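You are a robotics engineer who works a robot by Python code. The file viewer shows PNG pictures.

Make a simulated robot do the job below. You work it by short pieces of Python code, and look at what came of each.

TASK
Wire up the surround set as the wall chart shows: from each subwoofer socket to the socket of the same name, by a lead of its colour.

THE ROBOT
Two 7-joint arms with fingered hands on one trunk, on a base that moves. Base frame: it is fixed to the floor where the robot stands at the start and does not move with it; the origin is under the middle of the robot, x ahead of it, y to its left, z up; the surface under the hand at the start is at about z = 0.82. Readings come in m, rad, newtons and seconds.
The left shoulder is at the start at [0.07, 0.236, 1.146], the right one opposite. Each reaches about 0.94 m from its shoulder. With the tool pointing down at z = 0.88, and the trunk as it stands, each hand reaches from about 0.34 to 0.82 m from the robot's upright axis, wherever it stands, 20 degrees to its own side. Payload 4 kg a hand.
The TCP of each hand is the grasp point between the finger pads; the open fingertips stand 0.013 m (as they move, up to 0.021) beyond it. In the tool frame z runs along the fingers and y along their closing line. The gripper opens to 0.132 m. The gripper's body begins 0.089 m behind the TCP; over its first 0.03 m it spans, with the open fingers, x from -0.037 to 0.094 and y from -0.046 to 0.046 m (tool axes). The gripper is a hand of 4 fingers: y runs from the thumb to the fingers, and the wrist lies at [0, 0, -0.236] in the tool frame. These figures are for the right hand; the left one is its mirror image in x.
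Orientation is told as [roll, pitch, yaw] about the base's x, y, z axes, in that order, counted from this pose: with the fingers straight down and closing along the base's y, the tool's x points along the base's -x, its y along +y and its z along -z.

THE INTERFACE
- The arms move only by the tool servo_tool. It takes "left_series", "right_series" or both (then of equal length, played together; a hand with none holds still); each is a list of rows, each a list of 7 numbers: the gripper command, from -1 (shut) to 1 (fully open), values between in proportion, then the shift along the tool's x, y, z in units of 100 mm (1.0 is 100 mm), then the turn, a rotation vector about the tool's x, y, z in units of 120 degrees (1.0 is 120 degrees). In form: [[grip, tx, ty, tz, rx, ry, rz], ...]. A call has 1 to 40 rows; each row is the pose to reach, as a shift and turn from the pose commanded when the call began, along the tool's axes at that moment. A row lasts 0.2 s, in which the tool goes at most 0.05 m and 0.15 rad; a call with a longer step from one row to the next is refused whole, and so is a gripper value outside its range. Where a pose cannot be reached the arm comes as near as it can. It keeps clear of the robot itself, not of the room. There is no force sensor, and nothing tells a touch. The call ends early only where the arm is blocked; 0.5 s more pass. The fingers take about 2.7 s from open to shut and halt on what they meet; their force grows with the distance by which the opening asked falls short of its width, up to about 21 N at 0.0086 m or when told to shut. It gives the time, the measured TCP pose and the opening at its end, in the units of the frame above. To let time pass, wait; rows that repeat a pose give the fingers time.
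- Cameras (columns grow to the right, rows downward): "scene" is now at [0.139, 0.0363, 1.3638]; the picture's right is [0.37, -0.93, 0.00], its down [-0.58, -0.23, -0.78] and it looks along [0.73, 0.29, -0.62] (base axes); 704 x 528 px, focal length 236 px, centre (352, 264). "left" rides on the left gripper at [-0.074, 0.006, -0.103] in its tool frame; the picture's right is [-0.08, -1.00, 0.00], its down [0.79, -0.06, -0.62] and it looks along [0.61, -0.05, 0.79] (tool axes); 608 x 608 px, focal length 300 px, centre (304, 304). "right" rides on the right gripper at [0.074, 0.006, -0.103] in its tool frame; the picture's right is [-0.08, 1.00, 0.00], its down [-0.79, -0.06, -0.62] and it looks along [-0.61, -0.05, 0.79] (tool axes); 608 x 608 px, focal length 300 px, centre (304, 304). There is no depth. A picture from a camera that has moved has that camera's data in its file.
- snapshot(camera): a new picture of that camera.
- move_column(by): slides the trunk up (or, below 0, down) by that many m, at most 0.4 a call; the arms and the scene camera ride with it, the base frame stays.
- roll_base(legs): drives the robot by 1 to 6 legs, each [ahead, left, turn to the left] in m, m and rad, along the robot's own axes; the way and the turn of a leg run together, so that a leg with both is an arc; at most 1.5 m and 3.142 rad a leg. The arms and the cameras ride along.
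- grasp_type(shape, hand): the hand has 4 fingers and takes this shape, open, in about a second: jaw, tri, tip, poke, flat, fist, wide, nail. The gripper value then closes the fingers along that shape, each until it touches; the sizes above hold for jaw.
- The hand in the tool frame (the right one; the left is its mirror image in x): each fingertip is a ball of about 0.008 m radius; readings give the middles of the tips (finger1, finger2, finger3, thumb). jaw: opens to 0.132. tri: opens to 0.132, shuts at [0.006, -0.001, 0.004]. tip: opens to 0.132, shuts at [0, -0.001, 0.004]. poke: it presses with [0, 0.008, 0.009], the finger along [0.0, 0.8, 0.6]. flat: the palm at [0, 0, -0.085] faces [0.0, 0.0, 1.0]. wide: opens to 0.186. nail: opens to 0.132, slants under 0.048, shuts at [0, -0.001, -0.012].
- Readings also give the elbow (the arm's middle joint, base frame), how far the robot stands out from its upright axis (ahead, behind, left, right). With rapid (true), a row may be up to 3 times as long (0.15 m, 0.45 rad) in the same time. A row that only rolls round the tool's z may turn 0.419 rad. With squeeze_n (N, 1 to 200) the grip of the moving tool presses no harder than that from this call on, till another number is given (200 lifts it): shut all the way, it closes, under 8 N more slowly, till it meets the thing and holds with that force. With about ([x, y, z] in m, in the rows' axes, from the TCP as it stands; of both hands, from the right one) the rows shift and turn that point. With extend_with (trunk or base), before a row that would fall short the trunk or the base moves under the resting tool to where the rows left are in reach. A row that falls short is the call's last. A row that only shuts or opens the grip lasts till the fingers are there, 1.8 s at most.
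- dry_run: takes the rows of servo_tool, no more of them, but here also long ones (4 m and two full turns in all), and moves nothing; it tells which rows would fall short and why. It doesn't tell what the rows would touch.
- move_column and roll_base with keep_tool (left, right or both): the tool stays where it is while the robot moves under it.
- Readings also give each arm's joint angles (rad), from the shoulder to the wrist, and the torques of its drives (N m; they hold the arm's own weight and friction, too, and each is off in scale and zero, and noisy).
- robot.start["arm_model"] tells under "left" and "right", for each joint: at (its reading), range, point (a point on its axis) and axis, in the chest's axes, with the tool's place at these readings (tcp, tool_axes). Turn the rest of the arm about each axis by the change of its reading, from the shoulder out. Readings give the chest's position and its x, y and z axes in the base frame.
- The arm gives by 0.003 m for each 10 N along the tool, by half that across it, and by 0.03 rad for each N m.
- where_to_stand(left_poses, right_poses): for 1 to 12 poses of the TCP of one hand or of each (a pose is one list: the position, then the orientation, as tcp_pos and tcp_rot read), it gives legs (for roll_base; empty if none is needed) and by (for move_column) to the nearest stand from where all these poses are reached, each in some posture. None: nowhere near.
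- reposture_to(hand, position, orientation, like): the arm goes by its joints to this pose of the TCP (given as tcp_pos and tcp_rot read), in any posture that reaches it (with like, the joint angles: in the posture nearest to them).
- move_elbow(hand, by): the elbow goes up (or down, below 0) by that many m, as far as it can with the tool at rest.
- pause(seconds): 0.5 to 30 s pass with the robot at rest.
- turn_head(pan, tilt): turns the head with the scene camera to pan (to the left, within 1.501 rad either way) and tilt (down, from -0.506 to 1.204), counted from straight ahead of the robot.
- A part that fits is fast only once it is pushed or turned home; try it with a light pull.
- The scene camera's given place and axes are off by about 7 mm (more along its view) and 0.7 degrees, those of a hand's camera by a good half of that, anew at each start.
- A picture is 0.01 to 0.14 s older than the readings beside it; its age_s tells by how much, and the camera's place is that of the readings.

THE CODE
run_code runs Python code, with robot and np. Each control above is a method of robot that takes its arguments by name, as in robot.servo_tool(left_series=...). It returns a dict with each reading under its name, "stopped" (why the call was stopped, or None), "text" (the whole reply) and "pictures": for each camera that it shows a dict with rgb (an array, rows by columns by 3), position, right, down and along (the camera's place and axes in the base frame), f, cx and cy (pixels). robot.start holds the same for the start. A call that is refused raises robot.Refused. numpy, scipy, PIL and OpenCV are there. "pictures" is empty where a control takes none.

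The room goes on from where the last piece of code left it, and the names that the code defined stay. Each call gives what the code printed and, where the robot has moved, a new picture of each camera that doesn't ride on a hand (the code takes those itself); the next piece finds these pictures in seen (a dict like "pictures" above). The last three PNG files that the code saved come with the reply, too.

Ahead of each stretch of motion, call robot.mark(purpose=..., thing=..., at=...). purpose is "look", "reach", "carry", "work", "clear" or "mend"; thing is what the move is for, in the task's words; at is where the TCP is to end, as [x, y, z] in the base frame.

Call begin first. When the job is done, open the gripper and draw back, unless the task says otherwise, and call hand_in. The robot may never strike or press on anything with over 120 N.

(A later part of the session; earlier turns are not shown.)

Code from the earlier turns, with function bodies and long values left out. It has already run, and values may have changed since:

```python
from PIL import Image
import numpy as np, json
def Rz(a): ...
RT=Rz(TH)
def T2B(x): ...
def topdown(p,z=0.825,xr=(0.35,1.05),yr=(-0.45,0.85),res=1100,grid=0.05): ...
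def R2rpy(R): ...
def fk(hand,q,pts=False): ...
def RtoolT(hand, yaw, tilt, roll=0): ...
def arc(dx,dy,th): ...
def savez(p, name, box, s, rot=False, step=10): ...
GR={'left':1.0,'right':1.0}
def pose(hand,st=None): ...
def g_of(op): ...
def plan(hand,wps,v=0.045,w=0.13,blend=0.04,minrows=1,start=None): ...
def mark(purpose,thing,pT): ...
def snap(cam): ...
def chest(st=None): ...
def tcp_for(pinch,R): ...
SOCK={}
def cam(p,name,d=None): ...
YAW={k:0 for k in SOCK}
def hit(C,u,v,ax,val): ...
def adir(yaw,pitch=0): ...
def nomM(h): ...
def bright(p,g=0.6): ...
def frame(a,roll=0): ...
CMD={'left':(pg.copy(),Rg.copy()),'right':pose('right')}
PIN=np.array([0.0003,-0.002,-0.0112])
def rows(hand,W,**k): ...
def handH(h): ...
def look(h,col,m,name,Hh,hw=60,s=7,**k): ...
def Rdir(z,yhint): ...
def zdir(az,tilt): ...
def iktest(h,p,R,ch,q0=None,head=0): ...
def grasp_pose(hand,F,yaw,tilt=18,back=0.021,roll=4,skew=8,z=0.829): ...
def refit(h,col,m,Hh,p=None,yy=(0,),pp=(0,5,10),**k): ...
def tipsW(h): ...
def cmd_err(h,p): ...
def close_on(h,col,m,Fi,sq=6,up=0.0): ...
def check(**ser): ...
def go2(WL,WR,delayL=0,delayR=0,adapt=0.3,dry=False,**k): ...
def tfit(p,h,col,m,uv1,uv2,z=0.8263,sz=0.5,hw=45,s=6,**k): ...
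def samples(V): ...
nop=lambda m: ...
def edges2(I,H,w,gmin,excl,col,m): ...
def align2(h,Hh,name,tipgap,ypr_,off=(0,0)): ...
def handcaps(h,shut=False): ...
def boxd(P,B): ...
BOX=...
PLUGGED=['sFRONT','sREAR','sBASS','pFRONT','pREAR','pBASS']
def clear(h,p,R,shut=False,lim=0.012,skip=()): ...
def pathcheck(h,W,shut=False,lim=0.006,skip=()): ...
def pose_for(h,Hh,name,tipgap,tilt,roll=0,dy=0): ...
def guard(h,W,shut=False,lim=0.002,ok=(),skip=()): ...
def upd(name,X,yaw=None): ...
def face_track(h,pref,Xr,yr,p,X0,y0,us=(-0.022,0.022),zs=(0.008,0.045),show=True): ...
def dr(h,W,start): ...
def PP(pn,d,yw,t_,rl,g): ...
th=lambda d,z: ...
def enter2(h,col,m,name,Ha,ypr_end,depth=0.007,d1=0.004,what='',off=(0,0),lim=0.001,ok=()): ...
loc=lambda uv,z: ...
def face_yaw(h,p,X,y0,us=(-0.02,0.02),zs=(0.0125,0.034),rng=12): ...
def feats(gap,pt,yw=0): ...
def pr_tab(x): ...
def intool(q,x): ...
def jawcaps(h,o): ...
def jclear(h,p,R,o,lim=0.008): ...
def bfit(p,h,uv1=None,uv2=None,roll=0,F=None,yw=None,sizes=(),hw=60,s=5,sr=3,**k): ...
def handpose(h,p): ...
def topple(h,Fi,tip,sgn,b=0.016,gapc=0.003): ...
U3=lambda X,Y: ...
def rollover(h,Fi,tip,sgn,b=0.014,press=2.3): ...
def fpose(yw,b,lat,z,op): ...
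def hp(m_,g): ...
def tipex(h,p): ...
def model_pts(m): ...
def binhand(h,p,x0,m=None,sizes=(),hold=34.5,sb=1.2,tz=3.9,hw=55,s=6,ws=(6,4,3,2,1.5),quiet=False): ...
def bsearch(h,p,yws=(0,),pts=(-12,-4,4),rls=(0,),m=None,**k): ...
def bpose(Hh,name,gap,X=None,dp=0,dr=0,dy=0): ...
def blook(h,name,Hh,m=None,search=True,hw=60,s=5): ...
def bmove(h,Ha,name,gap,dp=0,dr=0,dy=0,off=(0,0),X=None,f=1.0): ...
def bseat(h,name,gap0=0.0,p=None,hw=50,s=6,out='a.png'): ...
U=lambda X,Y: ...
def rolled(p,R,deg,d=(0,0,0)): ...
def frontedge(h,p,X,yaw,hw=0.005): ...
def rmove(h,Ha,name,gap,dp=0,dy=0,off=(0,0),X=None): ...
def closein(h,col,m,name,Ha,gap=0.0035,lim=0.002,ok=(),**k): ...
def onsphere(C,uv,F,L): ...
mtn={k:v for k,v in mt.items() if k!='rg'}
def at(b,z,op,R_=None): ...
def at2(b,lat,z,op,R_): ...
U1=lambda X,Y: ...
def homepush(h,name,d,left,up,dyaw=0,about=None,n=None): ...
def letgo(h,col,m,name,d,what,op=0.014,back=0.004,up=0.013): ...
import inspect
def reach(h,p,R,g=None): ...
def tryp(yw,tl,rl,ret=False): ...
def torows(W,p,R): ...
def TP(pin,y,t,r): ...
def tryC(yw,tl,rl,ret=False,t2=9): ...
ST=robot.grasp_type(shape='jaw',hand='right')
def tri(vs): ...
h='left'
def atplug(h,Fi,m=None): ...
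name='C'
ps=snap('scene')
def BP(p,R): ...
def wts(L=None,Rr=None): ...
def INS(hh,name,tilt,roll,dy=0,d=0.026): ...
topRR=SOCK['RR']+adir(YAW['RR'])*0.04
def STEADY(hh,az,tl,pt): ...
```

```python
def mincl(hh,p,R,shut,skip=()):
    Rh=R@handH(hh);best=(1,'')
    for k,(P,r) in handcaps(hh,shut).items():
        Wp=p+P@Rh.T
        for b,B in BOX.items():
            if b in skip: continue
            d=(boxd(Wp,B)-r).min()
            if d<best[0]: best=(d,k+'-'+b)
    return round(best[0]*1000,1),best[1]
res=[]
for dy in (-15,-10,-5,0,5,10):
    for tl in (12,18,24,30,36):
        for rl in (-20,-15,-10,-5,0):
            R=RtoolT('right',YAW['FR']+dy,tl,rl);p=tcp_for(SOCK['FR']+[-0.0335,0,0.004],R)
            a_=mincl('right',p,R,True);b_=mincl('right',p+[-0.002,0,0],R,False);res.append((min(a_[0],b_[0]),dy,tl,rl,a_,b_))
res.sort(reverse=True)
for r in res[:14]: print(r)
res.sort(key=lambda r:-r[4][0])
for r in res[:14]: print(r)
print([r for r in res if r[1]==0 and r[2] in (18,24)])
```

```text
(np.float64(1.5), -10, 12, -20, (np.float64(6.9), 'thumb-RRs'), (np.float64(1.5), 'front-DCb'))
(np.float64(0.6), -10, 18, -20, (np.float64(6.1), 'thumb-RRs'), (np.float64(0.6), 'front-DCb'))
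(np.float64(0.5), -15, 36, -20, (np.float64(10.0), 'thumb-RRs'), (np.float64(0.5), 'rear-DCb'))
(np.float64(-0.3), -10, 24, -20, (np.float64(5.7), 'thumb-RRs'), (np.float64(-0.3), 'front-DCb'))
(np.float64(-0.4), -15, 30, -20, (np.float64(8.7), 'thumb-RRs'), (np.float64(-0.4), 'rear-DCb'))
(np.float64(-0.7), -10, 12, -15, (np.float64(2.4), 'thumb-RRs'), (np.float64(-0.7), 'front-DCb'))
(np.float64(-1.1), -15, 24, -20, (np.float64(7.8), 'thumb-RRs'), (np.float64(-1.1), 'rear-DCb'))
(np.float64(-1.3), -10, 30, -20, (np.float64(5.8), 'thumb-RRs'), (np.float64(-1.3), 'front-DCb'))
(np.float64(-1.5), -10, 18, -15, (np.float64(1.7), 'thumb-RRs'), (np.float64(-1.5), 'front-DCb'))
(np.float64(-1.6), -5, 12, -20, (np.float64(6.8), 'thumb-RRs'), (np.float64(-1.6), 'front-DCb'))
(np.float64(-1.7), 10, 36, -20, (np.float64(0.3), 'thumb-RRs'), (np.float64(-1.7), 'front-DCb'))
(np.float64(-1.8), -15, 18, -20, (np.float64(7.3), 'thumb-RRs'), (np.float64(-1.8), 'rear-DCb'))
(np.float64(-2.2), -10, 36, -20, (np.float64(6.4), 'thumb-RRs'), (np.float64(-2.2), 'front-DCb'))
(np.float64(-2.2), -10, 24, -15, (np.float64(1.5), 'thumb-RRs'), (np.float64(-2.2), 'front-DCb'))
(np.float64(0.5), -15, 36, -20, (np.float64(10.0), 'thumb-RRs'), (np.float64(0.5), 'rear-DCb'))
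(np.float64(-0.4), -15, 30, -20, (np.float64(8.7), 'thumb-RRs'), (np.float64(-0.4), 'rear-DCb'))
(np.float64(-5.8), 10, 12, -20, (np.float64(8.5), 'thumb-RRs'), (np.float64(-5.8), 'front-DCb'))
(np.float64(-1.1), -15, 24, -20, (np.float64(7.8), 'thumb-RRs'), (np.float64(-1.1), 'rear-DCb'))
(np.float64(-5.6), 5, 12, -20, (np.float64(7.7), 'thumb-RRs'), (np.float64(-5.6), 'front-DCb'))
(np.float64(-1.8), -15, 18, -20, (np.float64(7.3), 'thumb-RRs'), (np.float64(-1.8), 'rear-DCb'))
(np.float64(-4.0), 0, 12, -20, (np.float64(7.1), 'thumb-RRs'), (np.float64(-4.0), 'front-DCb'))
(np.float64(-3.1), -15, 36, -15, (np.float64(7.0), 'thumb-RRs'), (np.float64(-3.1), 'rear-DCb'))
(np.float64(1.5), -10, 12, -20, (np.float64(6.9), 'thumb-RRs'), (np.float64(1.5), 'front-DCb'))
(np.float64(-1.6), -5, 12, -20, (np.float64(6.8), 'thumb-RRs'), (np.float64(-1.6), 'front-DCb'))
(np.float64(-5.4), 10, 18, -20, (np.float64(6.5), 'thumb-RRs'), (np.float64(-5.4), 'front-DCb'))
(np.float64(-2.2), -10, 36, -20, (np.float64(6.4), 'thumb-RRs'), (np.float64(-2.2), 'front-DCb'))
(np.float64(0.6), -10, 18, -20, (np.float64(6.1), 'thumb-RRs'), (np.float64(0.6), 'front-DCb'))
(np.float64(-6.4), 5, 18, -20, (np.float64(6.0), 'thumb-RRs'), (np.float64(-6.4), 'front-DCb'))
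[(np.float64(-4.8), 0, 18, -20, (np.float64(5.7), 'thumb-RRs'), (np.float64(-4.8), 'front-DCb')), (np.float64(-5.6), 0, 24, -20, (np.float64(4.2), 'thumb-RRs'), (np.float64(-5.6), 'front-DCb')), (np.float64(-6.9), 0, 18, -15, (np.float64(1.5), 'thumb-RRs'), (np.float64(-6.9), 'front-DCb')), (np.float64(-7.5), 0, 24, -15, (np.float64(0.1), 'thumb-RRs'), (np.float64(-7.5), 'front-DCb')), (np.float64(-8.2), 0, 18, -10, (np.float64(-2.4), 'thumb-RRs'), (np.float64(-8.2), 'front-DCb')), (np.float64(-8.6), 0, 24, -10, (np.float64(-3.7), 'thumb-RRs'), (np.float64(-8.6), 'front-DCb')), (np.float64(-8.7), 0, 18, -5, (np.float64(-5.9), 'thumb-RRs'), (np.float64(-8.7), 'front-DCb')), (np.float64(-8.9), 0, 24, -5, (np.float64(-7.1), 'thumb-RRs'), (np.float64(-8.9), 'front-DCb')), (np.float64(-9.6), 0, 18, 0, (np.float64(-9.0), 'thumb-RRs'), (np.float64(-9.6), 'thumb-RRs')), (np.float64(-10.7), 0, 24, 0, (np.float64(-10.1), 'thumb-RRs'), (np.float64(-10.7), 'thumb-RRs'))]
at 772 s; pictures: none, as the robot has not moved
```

```python
print(chest())
def chs(bx,by,hd,z=1.15): return np.r_[np.array([bx,by])+Rz(np.radians(hd))[:2,:2]@(chest()[0][:2]-np.array([0.092,0.223])),z]
pt=SOCK['RR']+adir(YAW['RR'])*0.022+frame(adir(YAW['RR']))[:,1]*0.012;pt[2]=0.976;print(pt)
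for by,hd in ((-0.18,0),(-0.18,-10)):
    print('--',by,hd)
    for az,tl in ((-70,55),(-60,55),(-80,45)):
        p_,R_=STEADY('left',az,tl,pt);iktest('left',p_,R_,chs(0.09,by,hd),q0=[1.9,0.1,-2.0,1.0,-0.9,0.3,-0.5],head=hd)
    for nm,tl,rl in (('RR',15,4),('FR',15,-18),('FR',15,15)):
        iktest('right',*INS('right',nm,tl,rl),chs(0.09,by,hd),head=hd)
    R_=RtoolT('right',-120,20,7);iktest('right',tcp_for((0.575,-0.257,0.83),R_),R_,chs(0.09,by,hd),q0=[2.1,0.4,-2.2,1.8,-1.1,0.4,2.8],head=hd)
for by in (0.223,0.1,0.0):
    R_=RtoolT('right',-120,20,7);iktest('right',tcp_for((0.575,-0.257,0.83),R_),R_,chs(0.09,by,0),q0=[2.1,0.4,-2.2,1.8,-1.1,0.4,2.8])
print(wts([STEADY('left',-70,55,pt)]));print(wts([STEADY('left',-70,55,pt)],[INS('right','RR',15,4)]))
```

```text
(array([0.0931, 0.2229, 1.15  ]), array([[ 0.9999,  0.0083,  0.0028],
       [-0.0083,  0.9999,  0.0003],
       [-0.0027, -0.0003,  1.    ]]))
[ 0.8581 -0.2873  0.976 ]
-- -0.18 0
left [ 0.859 -0.3    0.996] [ 1.9   0.03 -2.55  0.92  0.34  0.57 -2.68] err 0.000 0.000 elb [0.5  0.04 1.24] w5 [ 0.74 -0.06  1.15]
left [ 0.859 -0.3    0.995] [ 2.    0.03 -2.55  1.11  0.22  0.34 -2.73] err 0.000 0.000 elb [0.49 0.05 1.27] w5 [ 0.71 -0.08  1.16]
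left [ 0.859 -0.303  0.993] [ 1.75 -0.12 -2.55  0.44  0.34  1.02 -2.62] err 0.000 0.000 elb [ 0.5  -0.01  1.19] w5 [ 0.77 -0.09  1.16]
right [ 0.813 -0.283  0.858] [ 1.82  0.14 -2.12  1.05 -1.09  0.24  1.29] err 0.000 0.000 elb [ 0.5  -0.44  1.22] w5 [ 0.71 -0.27  1.16]
right [ 0.879 -0.199  0.858] [ 1.66 -0.38 -2.55  0.37 -1.03  0.5   0.93] err 0.007 0.207 elb [ 0.48 -0.27  1.15] w5 [ 0.72 -0.13  1.11]
right [ 0.879 -0.193  0.859] [ 1.71 -0.14 -2.41  0.51 -0.69  0.74  1.14] err 0.000 0.000 elb [ 0.5  -0.35  1.17] w5 [ 0.76 -0.24  1.13]
right [ 0.576 -0.262  0.82 ] [ 1.84 -0.33 -2.52  1.07 -1.45  0.93  2.98] err 0.010 0.369 elb [ 0.48 -0.29  1.21] w5 [ 0.63 -0.11  1.06]
-- -0.18 -10
left [ 0.859 -0.3    0.996] [ 2.02  0.31 -2.55  1.21  0.23  0.45 -2.82] err 0.000 0.000 elb [0.52 0.07 1.27] w5 [ 0.74 -0.06  1.16]
left [ 0.859 -0.3    0.995] [ 2.08  0.31 -2.55  1.35  0.12  0.24 -2.84] err 0.000 0.000 elb [0.51 0.07 1.29] w5 [ 0.71 -0.08  1.17]
left [ 0.859 -0.303  0.993] [ 1.96  0.2  -2.55  0.94  0.16  0.8  -2.8 ] err 0.000 0.000 elb [0.53 0.03 1.26] w5 [ 0.77 -0.09  1.18]
right [ 0.813 -0.283  0.858] [ 1.77 -0.22 -2.23  0.69 -1.04  0.45  1.19] err 0.000 0.000 elb [ 0.46 -0.39  1.2 ] w5 [ 0.71 -0.26  1.15]
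right [ 0.879 -0.199  0.858] [ 1.22 -0.38 -0.64  0.48 -0.37 -1.28 -0.79] err 0.011 0.265 elb [ 0.44 -0.33  1.07] w5 [ 0.7  -0.22  1.07]
right [ 0.879 -0.193  0.859] [ 1.6  -0.38 -2.55  0.28 -0.5   0.82  1.26] err 0.005 0.107 elb [ 0.45 -0.34  1.13] w5 [ 0.72 -0.25  1.1 ]
right [ 0.576 -0.262  0.82 ] [ 1.83 -0.38 -2.31  1.04 -1.45  0.73  2.98] err 0.007 0.269 elb [ 0.45 -0.33  1.21] w5 [ 0.61 -0.14  1.09]
right [ 0.576 -0.262  0.82 ] [ 2.12  0.84 -2.55  1.73 -1.29  0.06  2.85] err 0.000 0.000 elb [ 0.38 -0.26  1.25] w5 [ 0.6  -0.15  1.11]
right [ 0.576 -0.262  0.82 ] [ 1.93  0.73 -2.21  1.77 -1.45  0.11  2.98] err 0.003 0.115 elb [ 0.42 -0.35  1.23] w5 [ 0.61 -0.17  1.12]
right [ 0.576 -0.262  0.82 ] [ 1.88  0.48 -2.17  1.65 -1.45  0.31  2.98] err 0.007 0.271 elb [ 0.47 -0.38  1.23] w5 [ 0.63 -0.17  1.11]
legs: [[0.0, -0.075, 0.0], [0.0, 0.0, -1.047]]
by: 0.0
legs: None
by: None
at 772 s; pictures: scene
```

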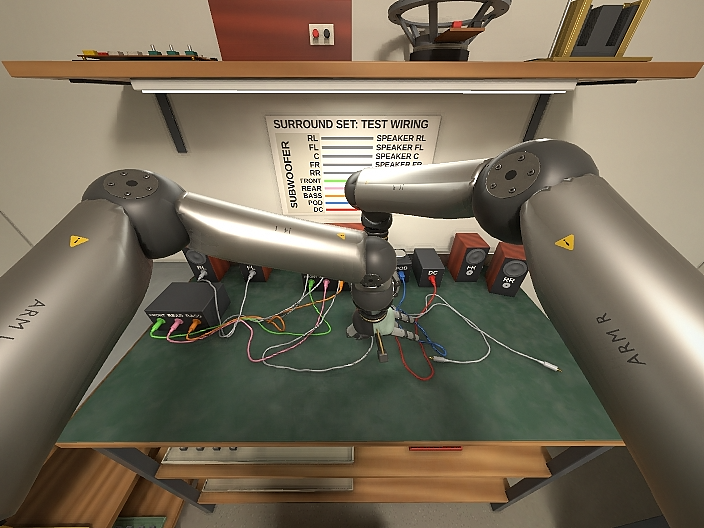

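```python
ch0=chest()[0]
for tl in (10,14,18,24):
    iktest('right',*INS('right','FR',tl,-18),ch0)
for by in (0.15,):
    for tl in (10,14): iktest('right',*INS('right','FR',tl,-18),chs(0.092,by,0))
Cs_=cam(ps,'scene');savez(ps,'a.png',(420,330,570,385),8)
Fb=tfit(snap('left'),'left','grey',mtn,(0,0),(1,1)) if False else None
for n_,uv in dict(G4bF=(434.5,358.6),G4bR=(445,360),G5bF=(555,368),G5bR=(546,364)).items(): print(n_,hit(Cs_,*uv,2,0.8265).round(4))
```

```text
right [ 0.878 -0.199  0.858] [ 1.63  0.16 -2.55  0.29 -1.07  0.56  0.35] err 0.003 0.075 elb [ 0.51 -0.05  1.15] w5 [ 0.79 -0.07  1.12]
right [ 0.879 -0.199  0.858] [ 1.63  0.17 -2.55  0.29 -1.06  0.56  0.35] err 0.000 0.015 elb [ 0.51 -0.05  1.15] w5 [ 0.79 -0.07  1.12]
right [ 0.879 -0.199  0.858] [ 1.77  0.29 -2.55  0.67 -0.93  0.39  0.53] err 0.000 0.000 elb [ 0.5  -0.1   1.19] w5 [ 0.77 -0.08  1.12]
right [ 0.881 -0.199  0.859] [ 1.85  0.4  -2.51  0.91 -0.83  0.2   0.6 ] err 0.000 0.000 elb [ 0.48 -0.13  1.22] w5 [ 0.75 -0.1   1.12]
right [ 0.878 -0.199  0.858] [ 1.64  0.06 -2.55  0.31 -1.13  0.56  0.43] err 0.002 0.059 elb [ 0.51 -0.09  1.15] w5 [ 0.79 -0.07  1.12]
right [ 0.879 -0.199  0.858] [ 1.67  0.08 -2.55  0.39 -1.1   0.53  0.47] err 0.000 0.000 elb [ 0.51 -0.1   1.16] w5 [ 0.79 -0.08  1.12]
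G4bF [0.5917 0.0068 0.8265]
G4bR [ 0.5878 -0.0188  0.8265]
G5bF [ 0.5657 -0.2832  0.8265]
G5bR [ 0.5764 -0.2681  0.8265]
at 772 s; pictures: a.png
```

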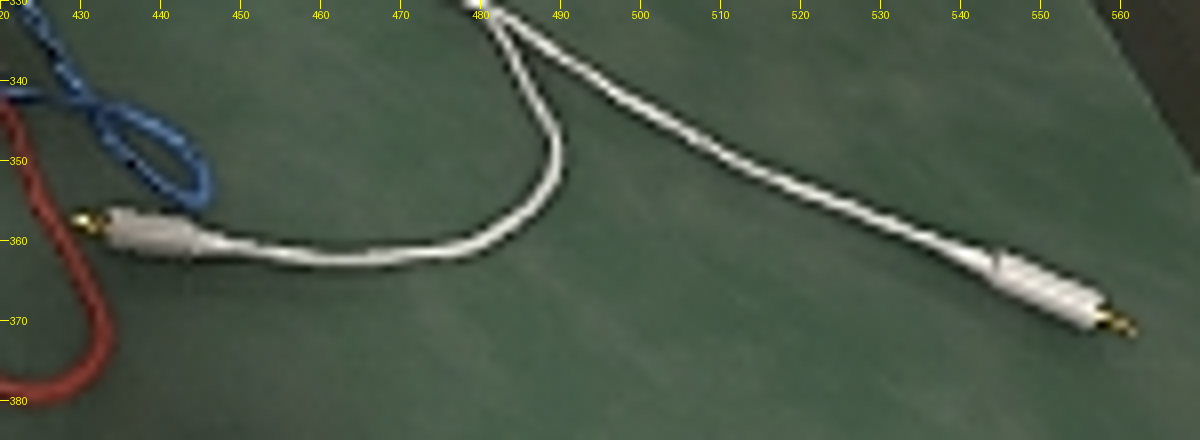

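```python
pR,RR=CMD['right'];pa=pose('right')[0];q=np.array([pa[0],pa[1],0.9395]);g=GR['right']
WR=[(pR+(q-pR)*0.5,RR,g),(q,RR,g),(q,RR,g_of(0.105))]
pL,RL_=CMD['left']
WL=plan('left',[(pL+[-0.035,0.003,0.03],RL_),((0.54,0.27,0.98),RtoolT('left',-25,10,-3)),((0.52,0.38,1.04),RtoolT('left',-70,8,0))],start=CMD['left'],v=0.04,w=0.13,blend=0.03);guard('left',WL,False,0.002)
mark('clear','speaker C',q+[-0.04,-0.05,0.09])
rows('right',WR)
WR=plan('right',[(q+[0,0,0.05],RR,g_of(0.115)),((0.665,0.085,1.025),RtoolT('right',150,14,2),1.0)],start=CMD['right'],v=0.035,w=0.13,blend=0.02)
print([jclear('right',w[0],w[1],(w[2]+1)*0.066,0.006) for w in WR])
go2(WL,WR,delayR=2)
ST=robot.grasp_type(shape='nail',hand='right');GR['right']=1.0
ps=snap('scene');topdown(ps,xr=(0.38,1.03),yr=(-0.42,0.5),res=1400).save('c.png')
```

```text
t 774.7 err [-0.2  0.3  0.4] [ 0.   -0.06  0.13] open 0.1043 [-0.0004  0.06    0.005   0.0001 -0.062   0.0028] tq [23.43  4.05  3.13 -7.83 -0.34 -0.04  0.08]
[{}, {}, {}, {}, {}, {}, {}, {}]
left t 777.9 p [0.5216 0.3816 1.0392] open 0.014 q [ 2.45  0.75 -1.97  2.17 -1.25  0.61  0.23] elb [0.35 0.67 1.36] stopped None
  err [ 1.6  1.6 -0.8] [-0.1   0.21  0.3 ] tq [13.7  -4.74  7.29 -5.09  0.18 -0.05  0.08]
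right t 777.9 p [0.6637 0.0867 1.0236] open 0.1308 q [ 2.26  0.16 -2.37  1.24 -1.3   1.08 -1.75] elb [ 0.44 -0.04  1.35] stopped None
  err [-1.3  1.7 -1.4] [-0.26  0.    0.31] tq [21.36  1.99  4.62 -7.27 -0.35  0.06  0.04]
at 779 s; pictures: scene, c.png
```

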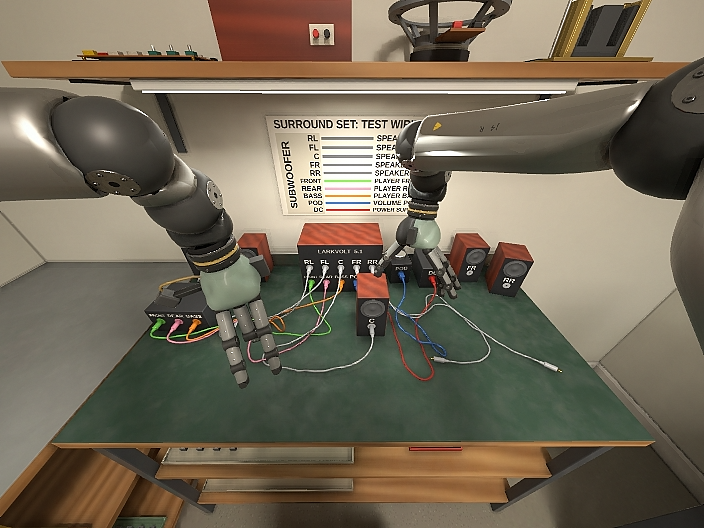

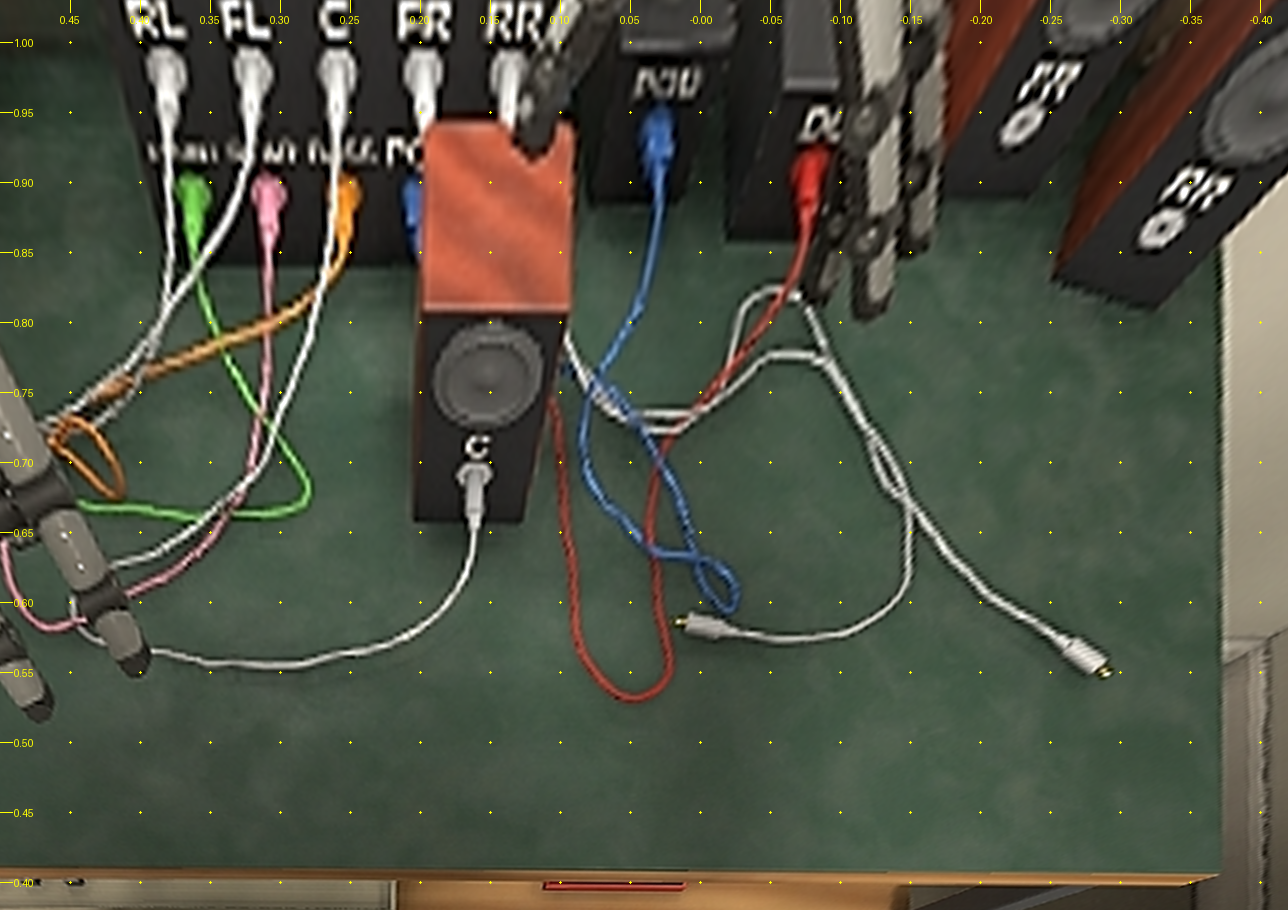

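```python
h='right';F4b=np.array([0.5917,0.008,0.8263])
pg,Rg=grasp_pose(h,F4b,81,tilt=24,back=0.038,roll=8,skew=-9,z=0.8298)
W=plan(h,[((0.61,-0.02,0.98),RtoolT(h,100,20,6),g_of(0.05)),(pg+[0,-0.005,0.07],Rg,g_of(0.013)),(pg+[0,0,0.03],Rg)],start=CMD[h],v=0.04,w=0.13,blend=0.03);guard(h,W,False,0.004);check(right_series=torows(W+[(pg,Rg,-1)],*CMD[h]));print(len(W))
mark('reach','grey lead for FR',pg);rows(h,W)
pr=snap(h);Image.fromarray(bright(pr,0.8)['rgb']).rotate(180).resize((1216,1216),Image.BICUBIC).save('a.png')
```

```text
15
t 783.1 err [-0.3  0.2  0.4] [ 0.27  0.14 -0.25] open 0.0126 [-0.0004  0.0141 -0.0112 -0.0003 -0.016  -0.0123] tq [15.4  -2.99  8.76 -2.4   0.43  0.24  0.07]
at 783 s; pictures: scene, a.png
```

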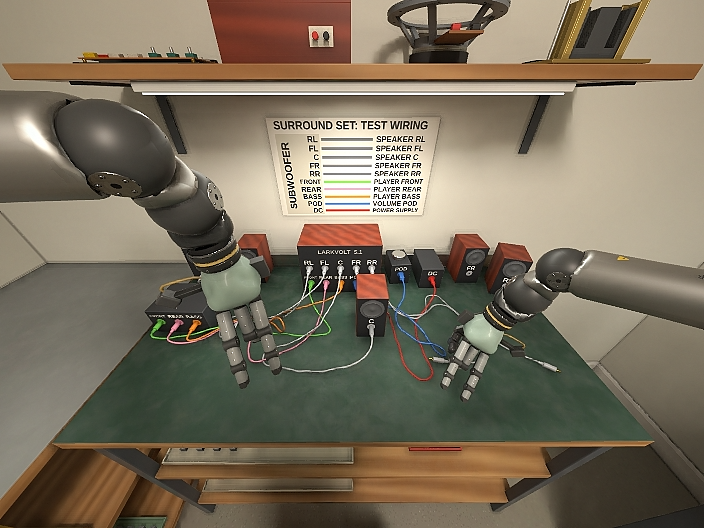

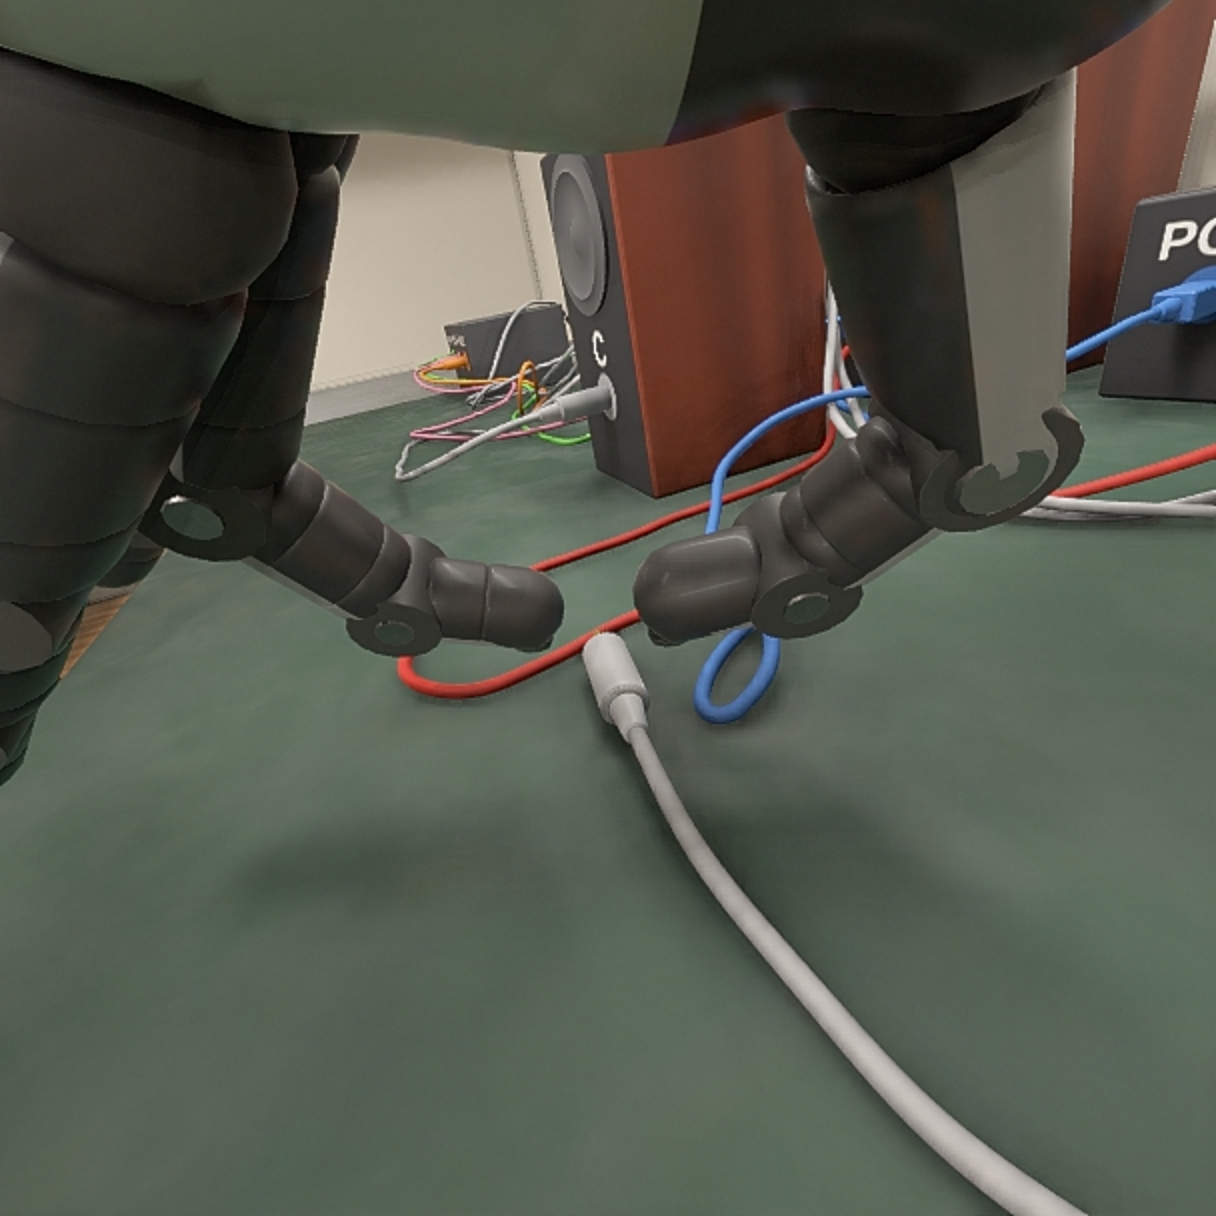

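```python
C=cam(pr,h);Fi=tfit(pr,h,'grey',mtn,U(603,650),U(624,703));Fi['im'].save('a.png')
for z in (0.822,0.827):
    P=np.array([hit(C,*U(*q),2,z) for q in [(702,690),(715,716),(745,703),(770,665)]]);print(z,((P-Fi['F'])@Fi['R']*1000).round(1)[:,:2].tolist())
print(tri([(C,U(715,716)),(cam(ps,'scene'),(444.5,355.5))]))
```

```text
grey [594.3  11.1 826.5  79.3   1.   -0. ] 116 118
0.822 [[-22.6, -20.0], [-33.3, -19.4], [-31.7, -27.5], [-20.0, -39.4]]
0.827 [[-29.0, -18.3], [-39.1, -17.7], [-37.6, -25.4], [-26.5, -36.5]]
[ 0.6067 -0.0244  0.8207]
at 783 s; pictures: a.png
```

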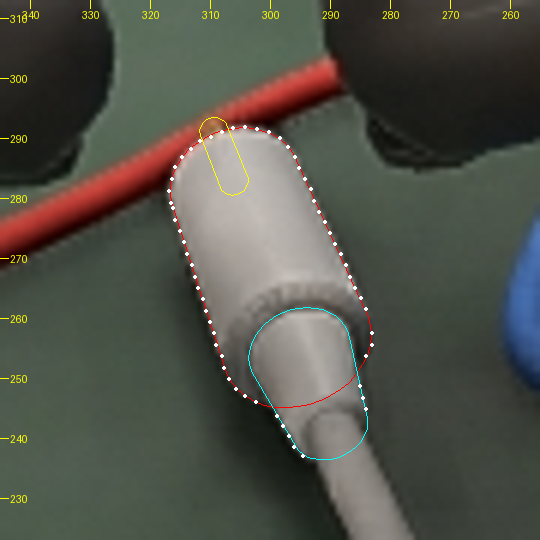

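```python
e=cmd_err(h,pr);yaw=Fi['x'][3];a=adir(yaw)
pg,Rg=grasp_pose(h,Fi['F'],yaw,tilt=24,back=0.0358,roll=8,skew=-8,z=0.8298);pg=pg+np.r_[e[:2],0.5*e[2]]
W=plan(h,[(pg-a*0.013+[0,0,0.012],Rg,g_of(0.012)),(pg-a*0.013+[0,0,0.0003],Rg)],start=CMD[h],v=0.009,blend=0.004)+[(pg-a*d,Rg,g_of(0.012)) for d in (0.009,0.004,0.0)]
rows(h,W);print(tipsW(h).round(4));F3=atplug(h,Fi)
```

```text
t 785.3 err [0.6 0.7 2.2] [ 0.13 -0.2  -0.14] open 0.0124 [-0.0004  0.0141 -0.0112 -0.0004 -0.015  -0.0126] tq [14.37 -2.44  8.03 -2.06  0.43  0.13  0.12]
[[ 0.4817 -0.0119  0.8378]
 [ 0.573  -0.0197  0.834 ]
 [ 0.4975  0.0273  0.8565]
 [ 0.6003 -0.0295  0.8313]]
[594.2  11.1 826.5  79.3   0.8  -0. ] 73 77 [[-32.9  15.4   7.7]
 [-37.6 -13.2   5.1]] mid [-35.3   1.1   6.4]
at 785 s; pictures: scene, a.png
```

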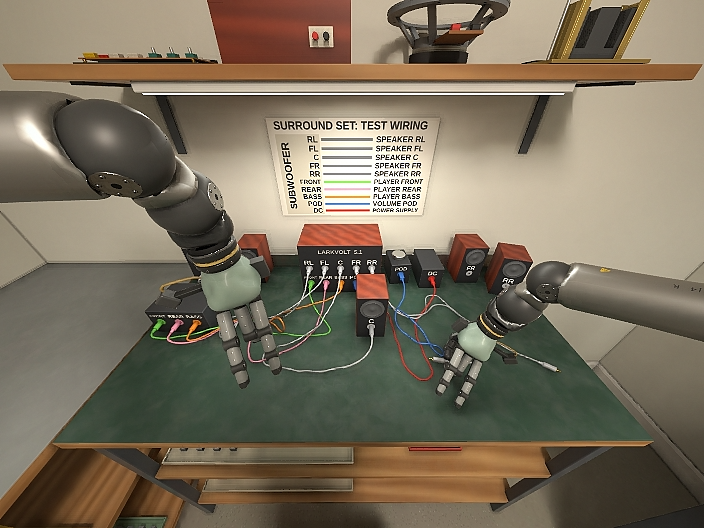

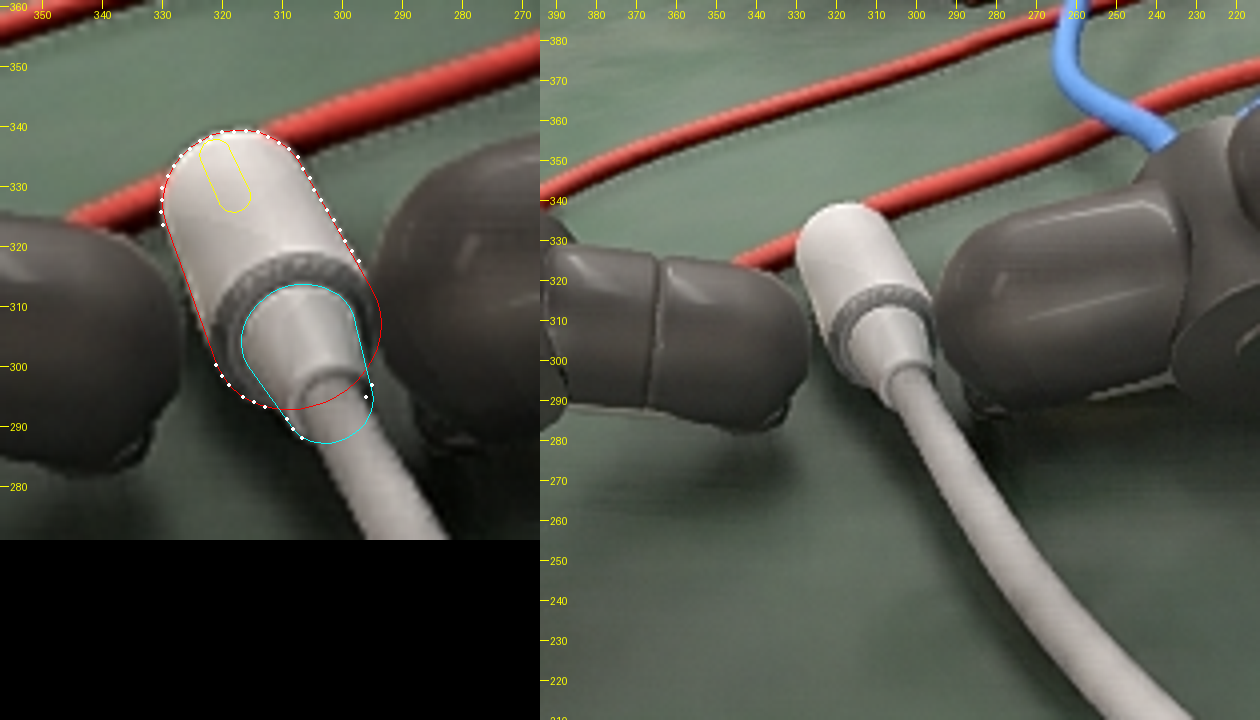

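```python
p,R=CMD[h];pin=p+R@PIN;Rn=RtoolT(h,74,23,5.5);q=tcp_for(pin+[0.0003,0,-0.0016],Rn)
rows(h,[(q,Rn,GR[h]),(q,Rn,GR[h])]);print(tipsW(h).round(4));F3=atplug(h,Fi)
```

```text
t 785.7 err [0.8 2.2 2.4] [ 0.28 -0.16 -0.44] open 0.0125 [-0.0004  0.0141 -0.0112 -0.0004 -0.015  -0.0126] tq [14.39 -2.08  7.26 -1.47  0.53  0.01  0.05]
[[ 0.4816 -0.0149  0.8322]
 [ 0.5732 -0.0188  0.8318]
 [ 0.495   0.0254  0.8504]
 [ 0.6009 -0.0276  0.8304]]
[594.3  10.5 826.5  79.2   0.8   0. ] 79 83 [[-33.1  15.6   6.3]
 [-36.5 -13.3   4.8]] mid [-34.8   1.1   5.6]
at 786 s; pictures: scene, a.png
```

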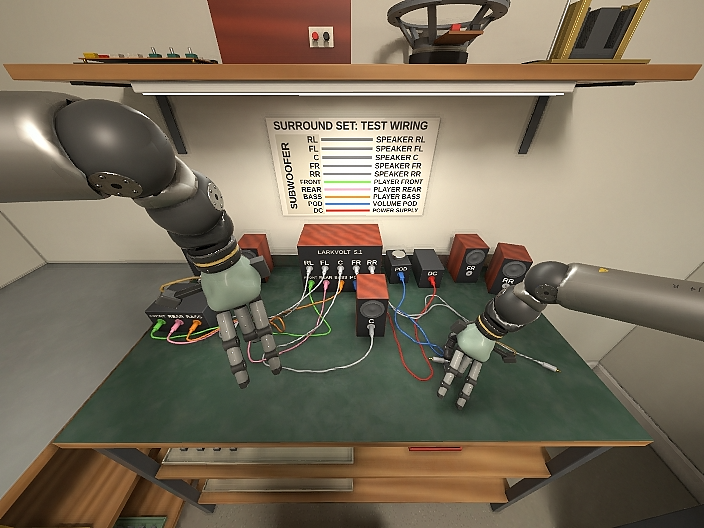

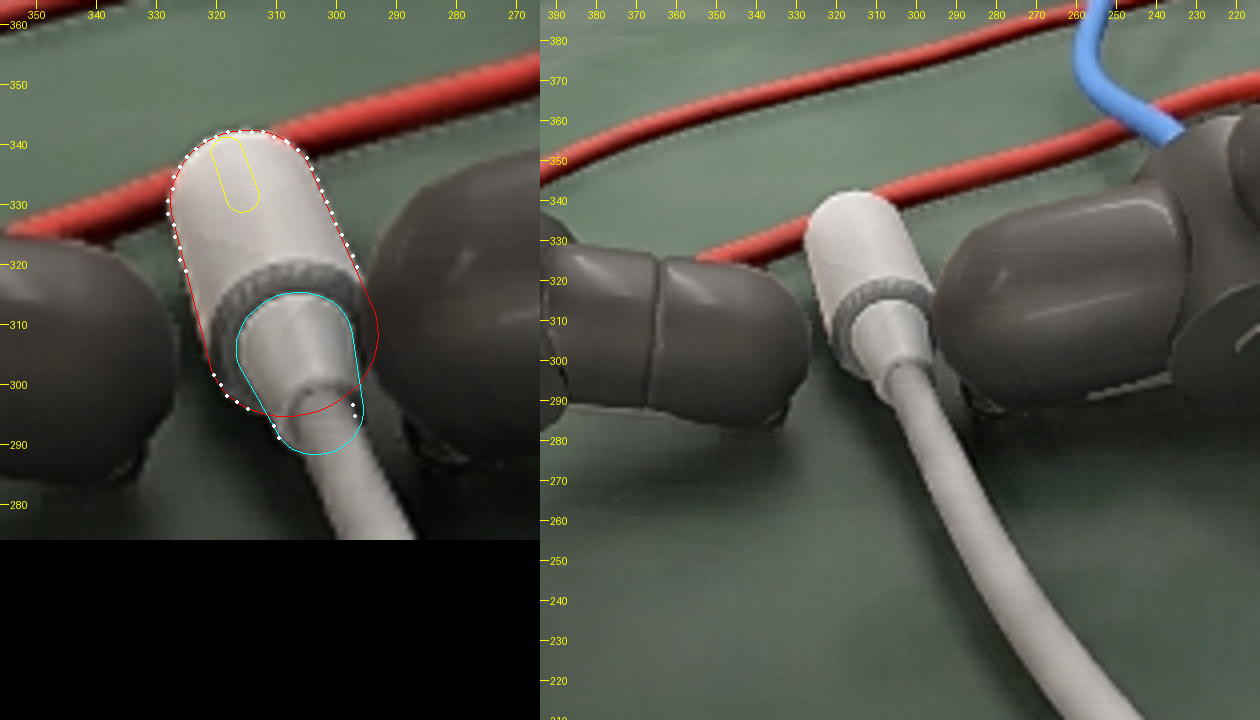

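```python
H6=close_on(h,'grey',mtn,F3,sq=8)
```

```text
t 787.1 err [0.5 2.1 1.2] [ 0.    0.1  -0.26] open 0.0023 [ 0.0005  0.0078 -0.0108 -0.0005 -0.0112 -0.013 ] tq [14.7  -1.98  6.82 -2.67  0.15 -0.43  0.01]
inhand [ 29.8   0.5  -4.8   2.4 -22.6  -0. ] b 33.7 tips off [-0.9  3.9] 50 50 sd [0.2  0.05 0.2  0.36 0.26]
at 787 s; pictures: scene, a.png
```

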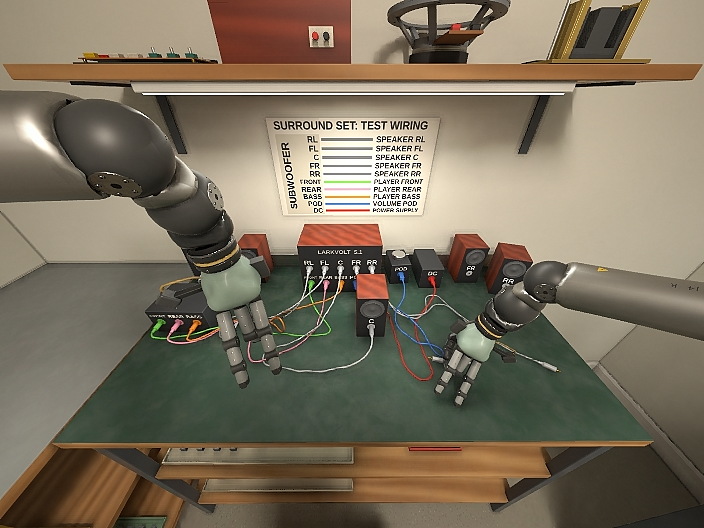

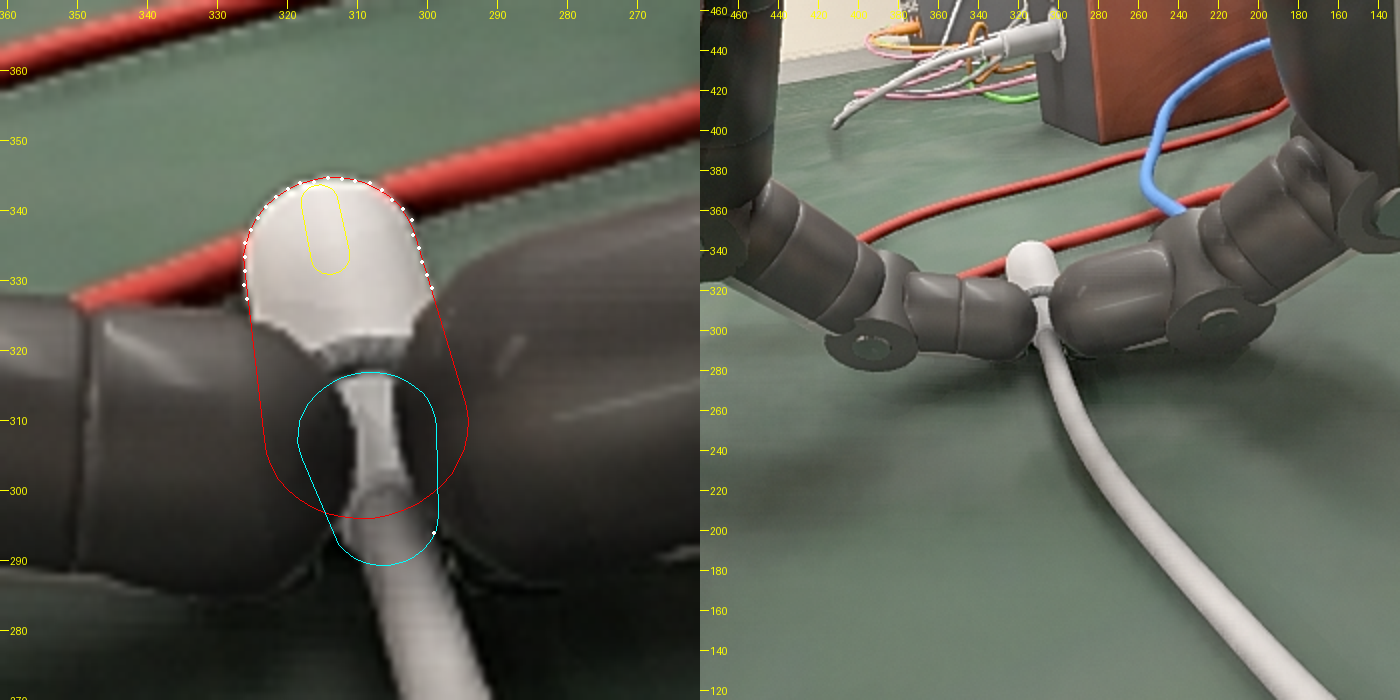

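```python
name='FR';p,R=CMD[h]
R1=RtoolT(h,-1,19,-10);p1=tcp_for(SOCK[name]+[-0.082,0.001,0.008],R1)
wps=[(p+[0,-0.004,0.035],R,-1),TP((0.665,-0.115,0.885),40,21,2),(p1+[-0.04,0.004,0.008],R1),(p1,R1)]
W=plan(h,wps,start=CMD[h],v=0.03,w=0.12,blend=0.03);guard(h,W,True,0.004);check(right_series=torows(W,*CMD[h]));print(len(W))
mark('carry','grey lead to speaker FR',p1)
rows(h,W,squeeze_n=200);print(tipsW(h).round(4))
Ha=look(h,'grey',mtn,name,refit(h,'grey',mtn,H6,pp=(0,6,12,18)),ws=(3,2,1.5))
Image.fromarray(bright(Ha['pic'],0.7)['rgb']).rotate(180).resize((1216,1216),Image.BICUBIC).save('b.png')
```

```text
15
t 790.5 err [ 0.8 -0.6 -0.3] [ 0.02 -0.03  0.15] open 0.0 [ 0.0003  0.0081 -0.0096  0.0004 -0.011  -0.0117] tq [24.08 -0.35  6.92 -4.47  0.3  -0.48  0.11]
[[ 0.8042 -0.1159  0.838 ]
 [ 0.8211 -0.1878  0.8692]
 [ 0.8484 -0.1207  0.8524]
 [ 0.8201 -0.2062  0.8745]]
inhand [ 30.2   0.2  -4.6   2.6 -19.9  -0. ] b 33.8 tips off [-0.2  3.9] 54 55 sd [0.19 0.05 0.2  0.46 0.27]
inhand [ 30.2   0.2  -4.6   2.6 -19.9  -0. ] b 33.8 tips off [-0.3  3.9] 54 55 sd [0.2  0.05 0.2  0.46 0.27]
ring [ 0.9026 -0.1974  0.8657] share 1.00 | tip->hole by size [36.7 -2.1 -1.2] by plane [35.9 -2.1 -0.8] plug yaw/pitch [ 1.5 -1.3]
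at 791 s; pictures: scene, a.png, b.png
```

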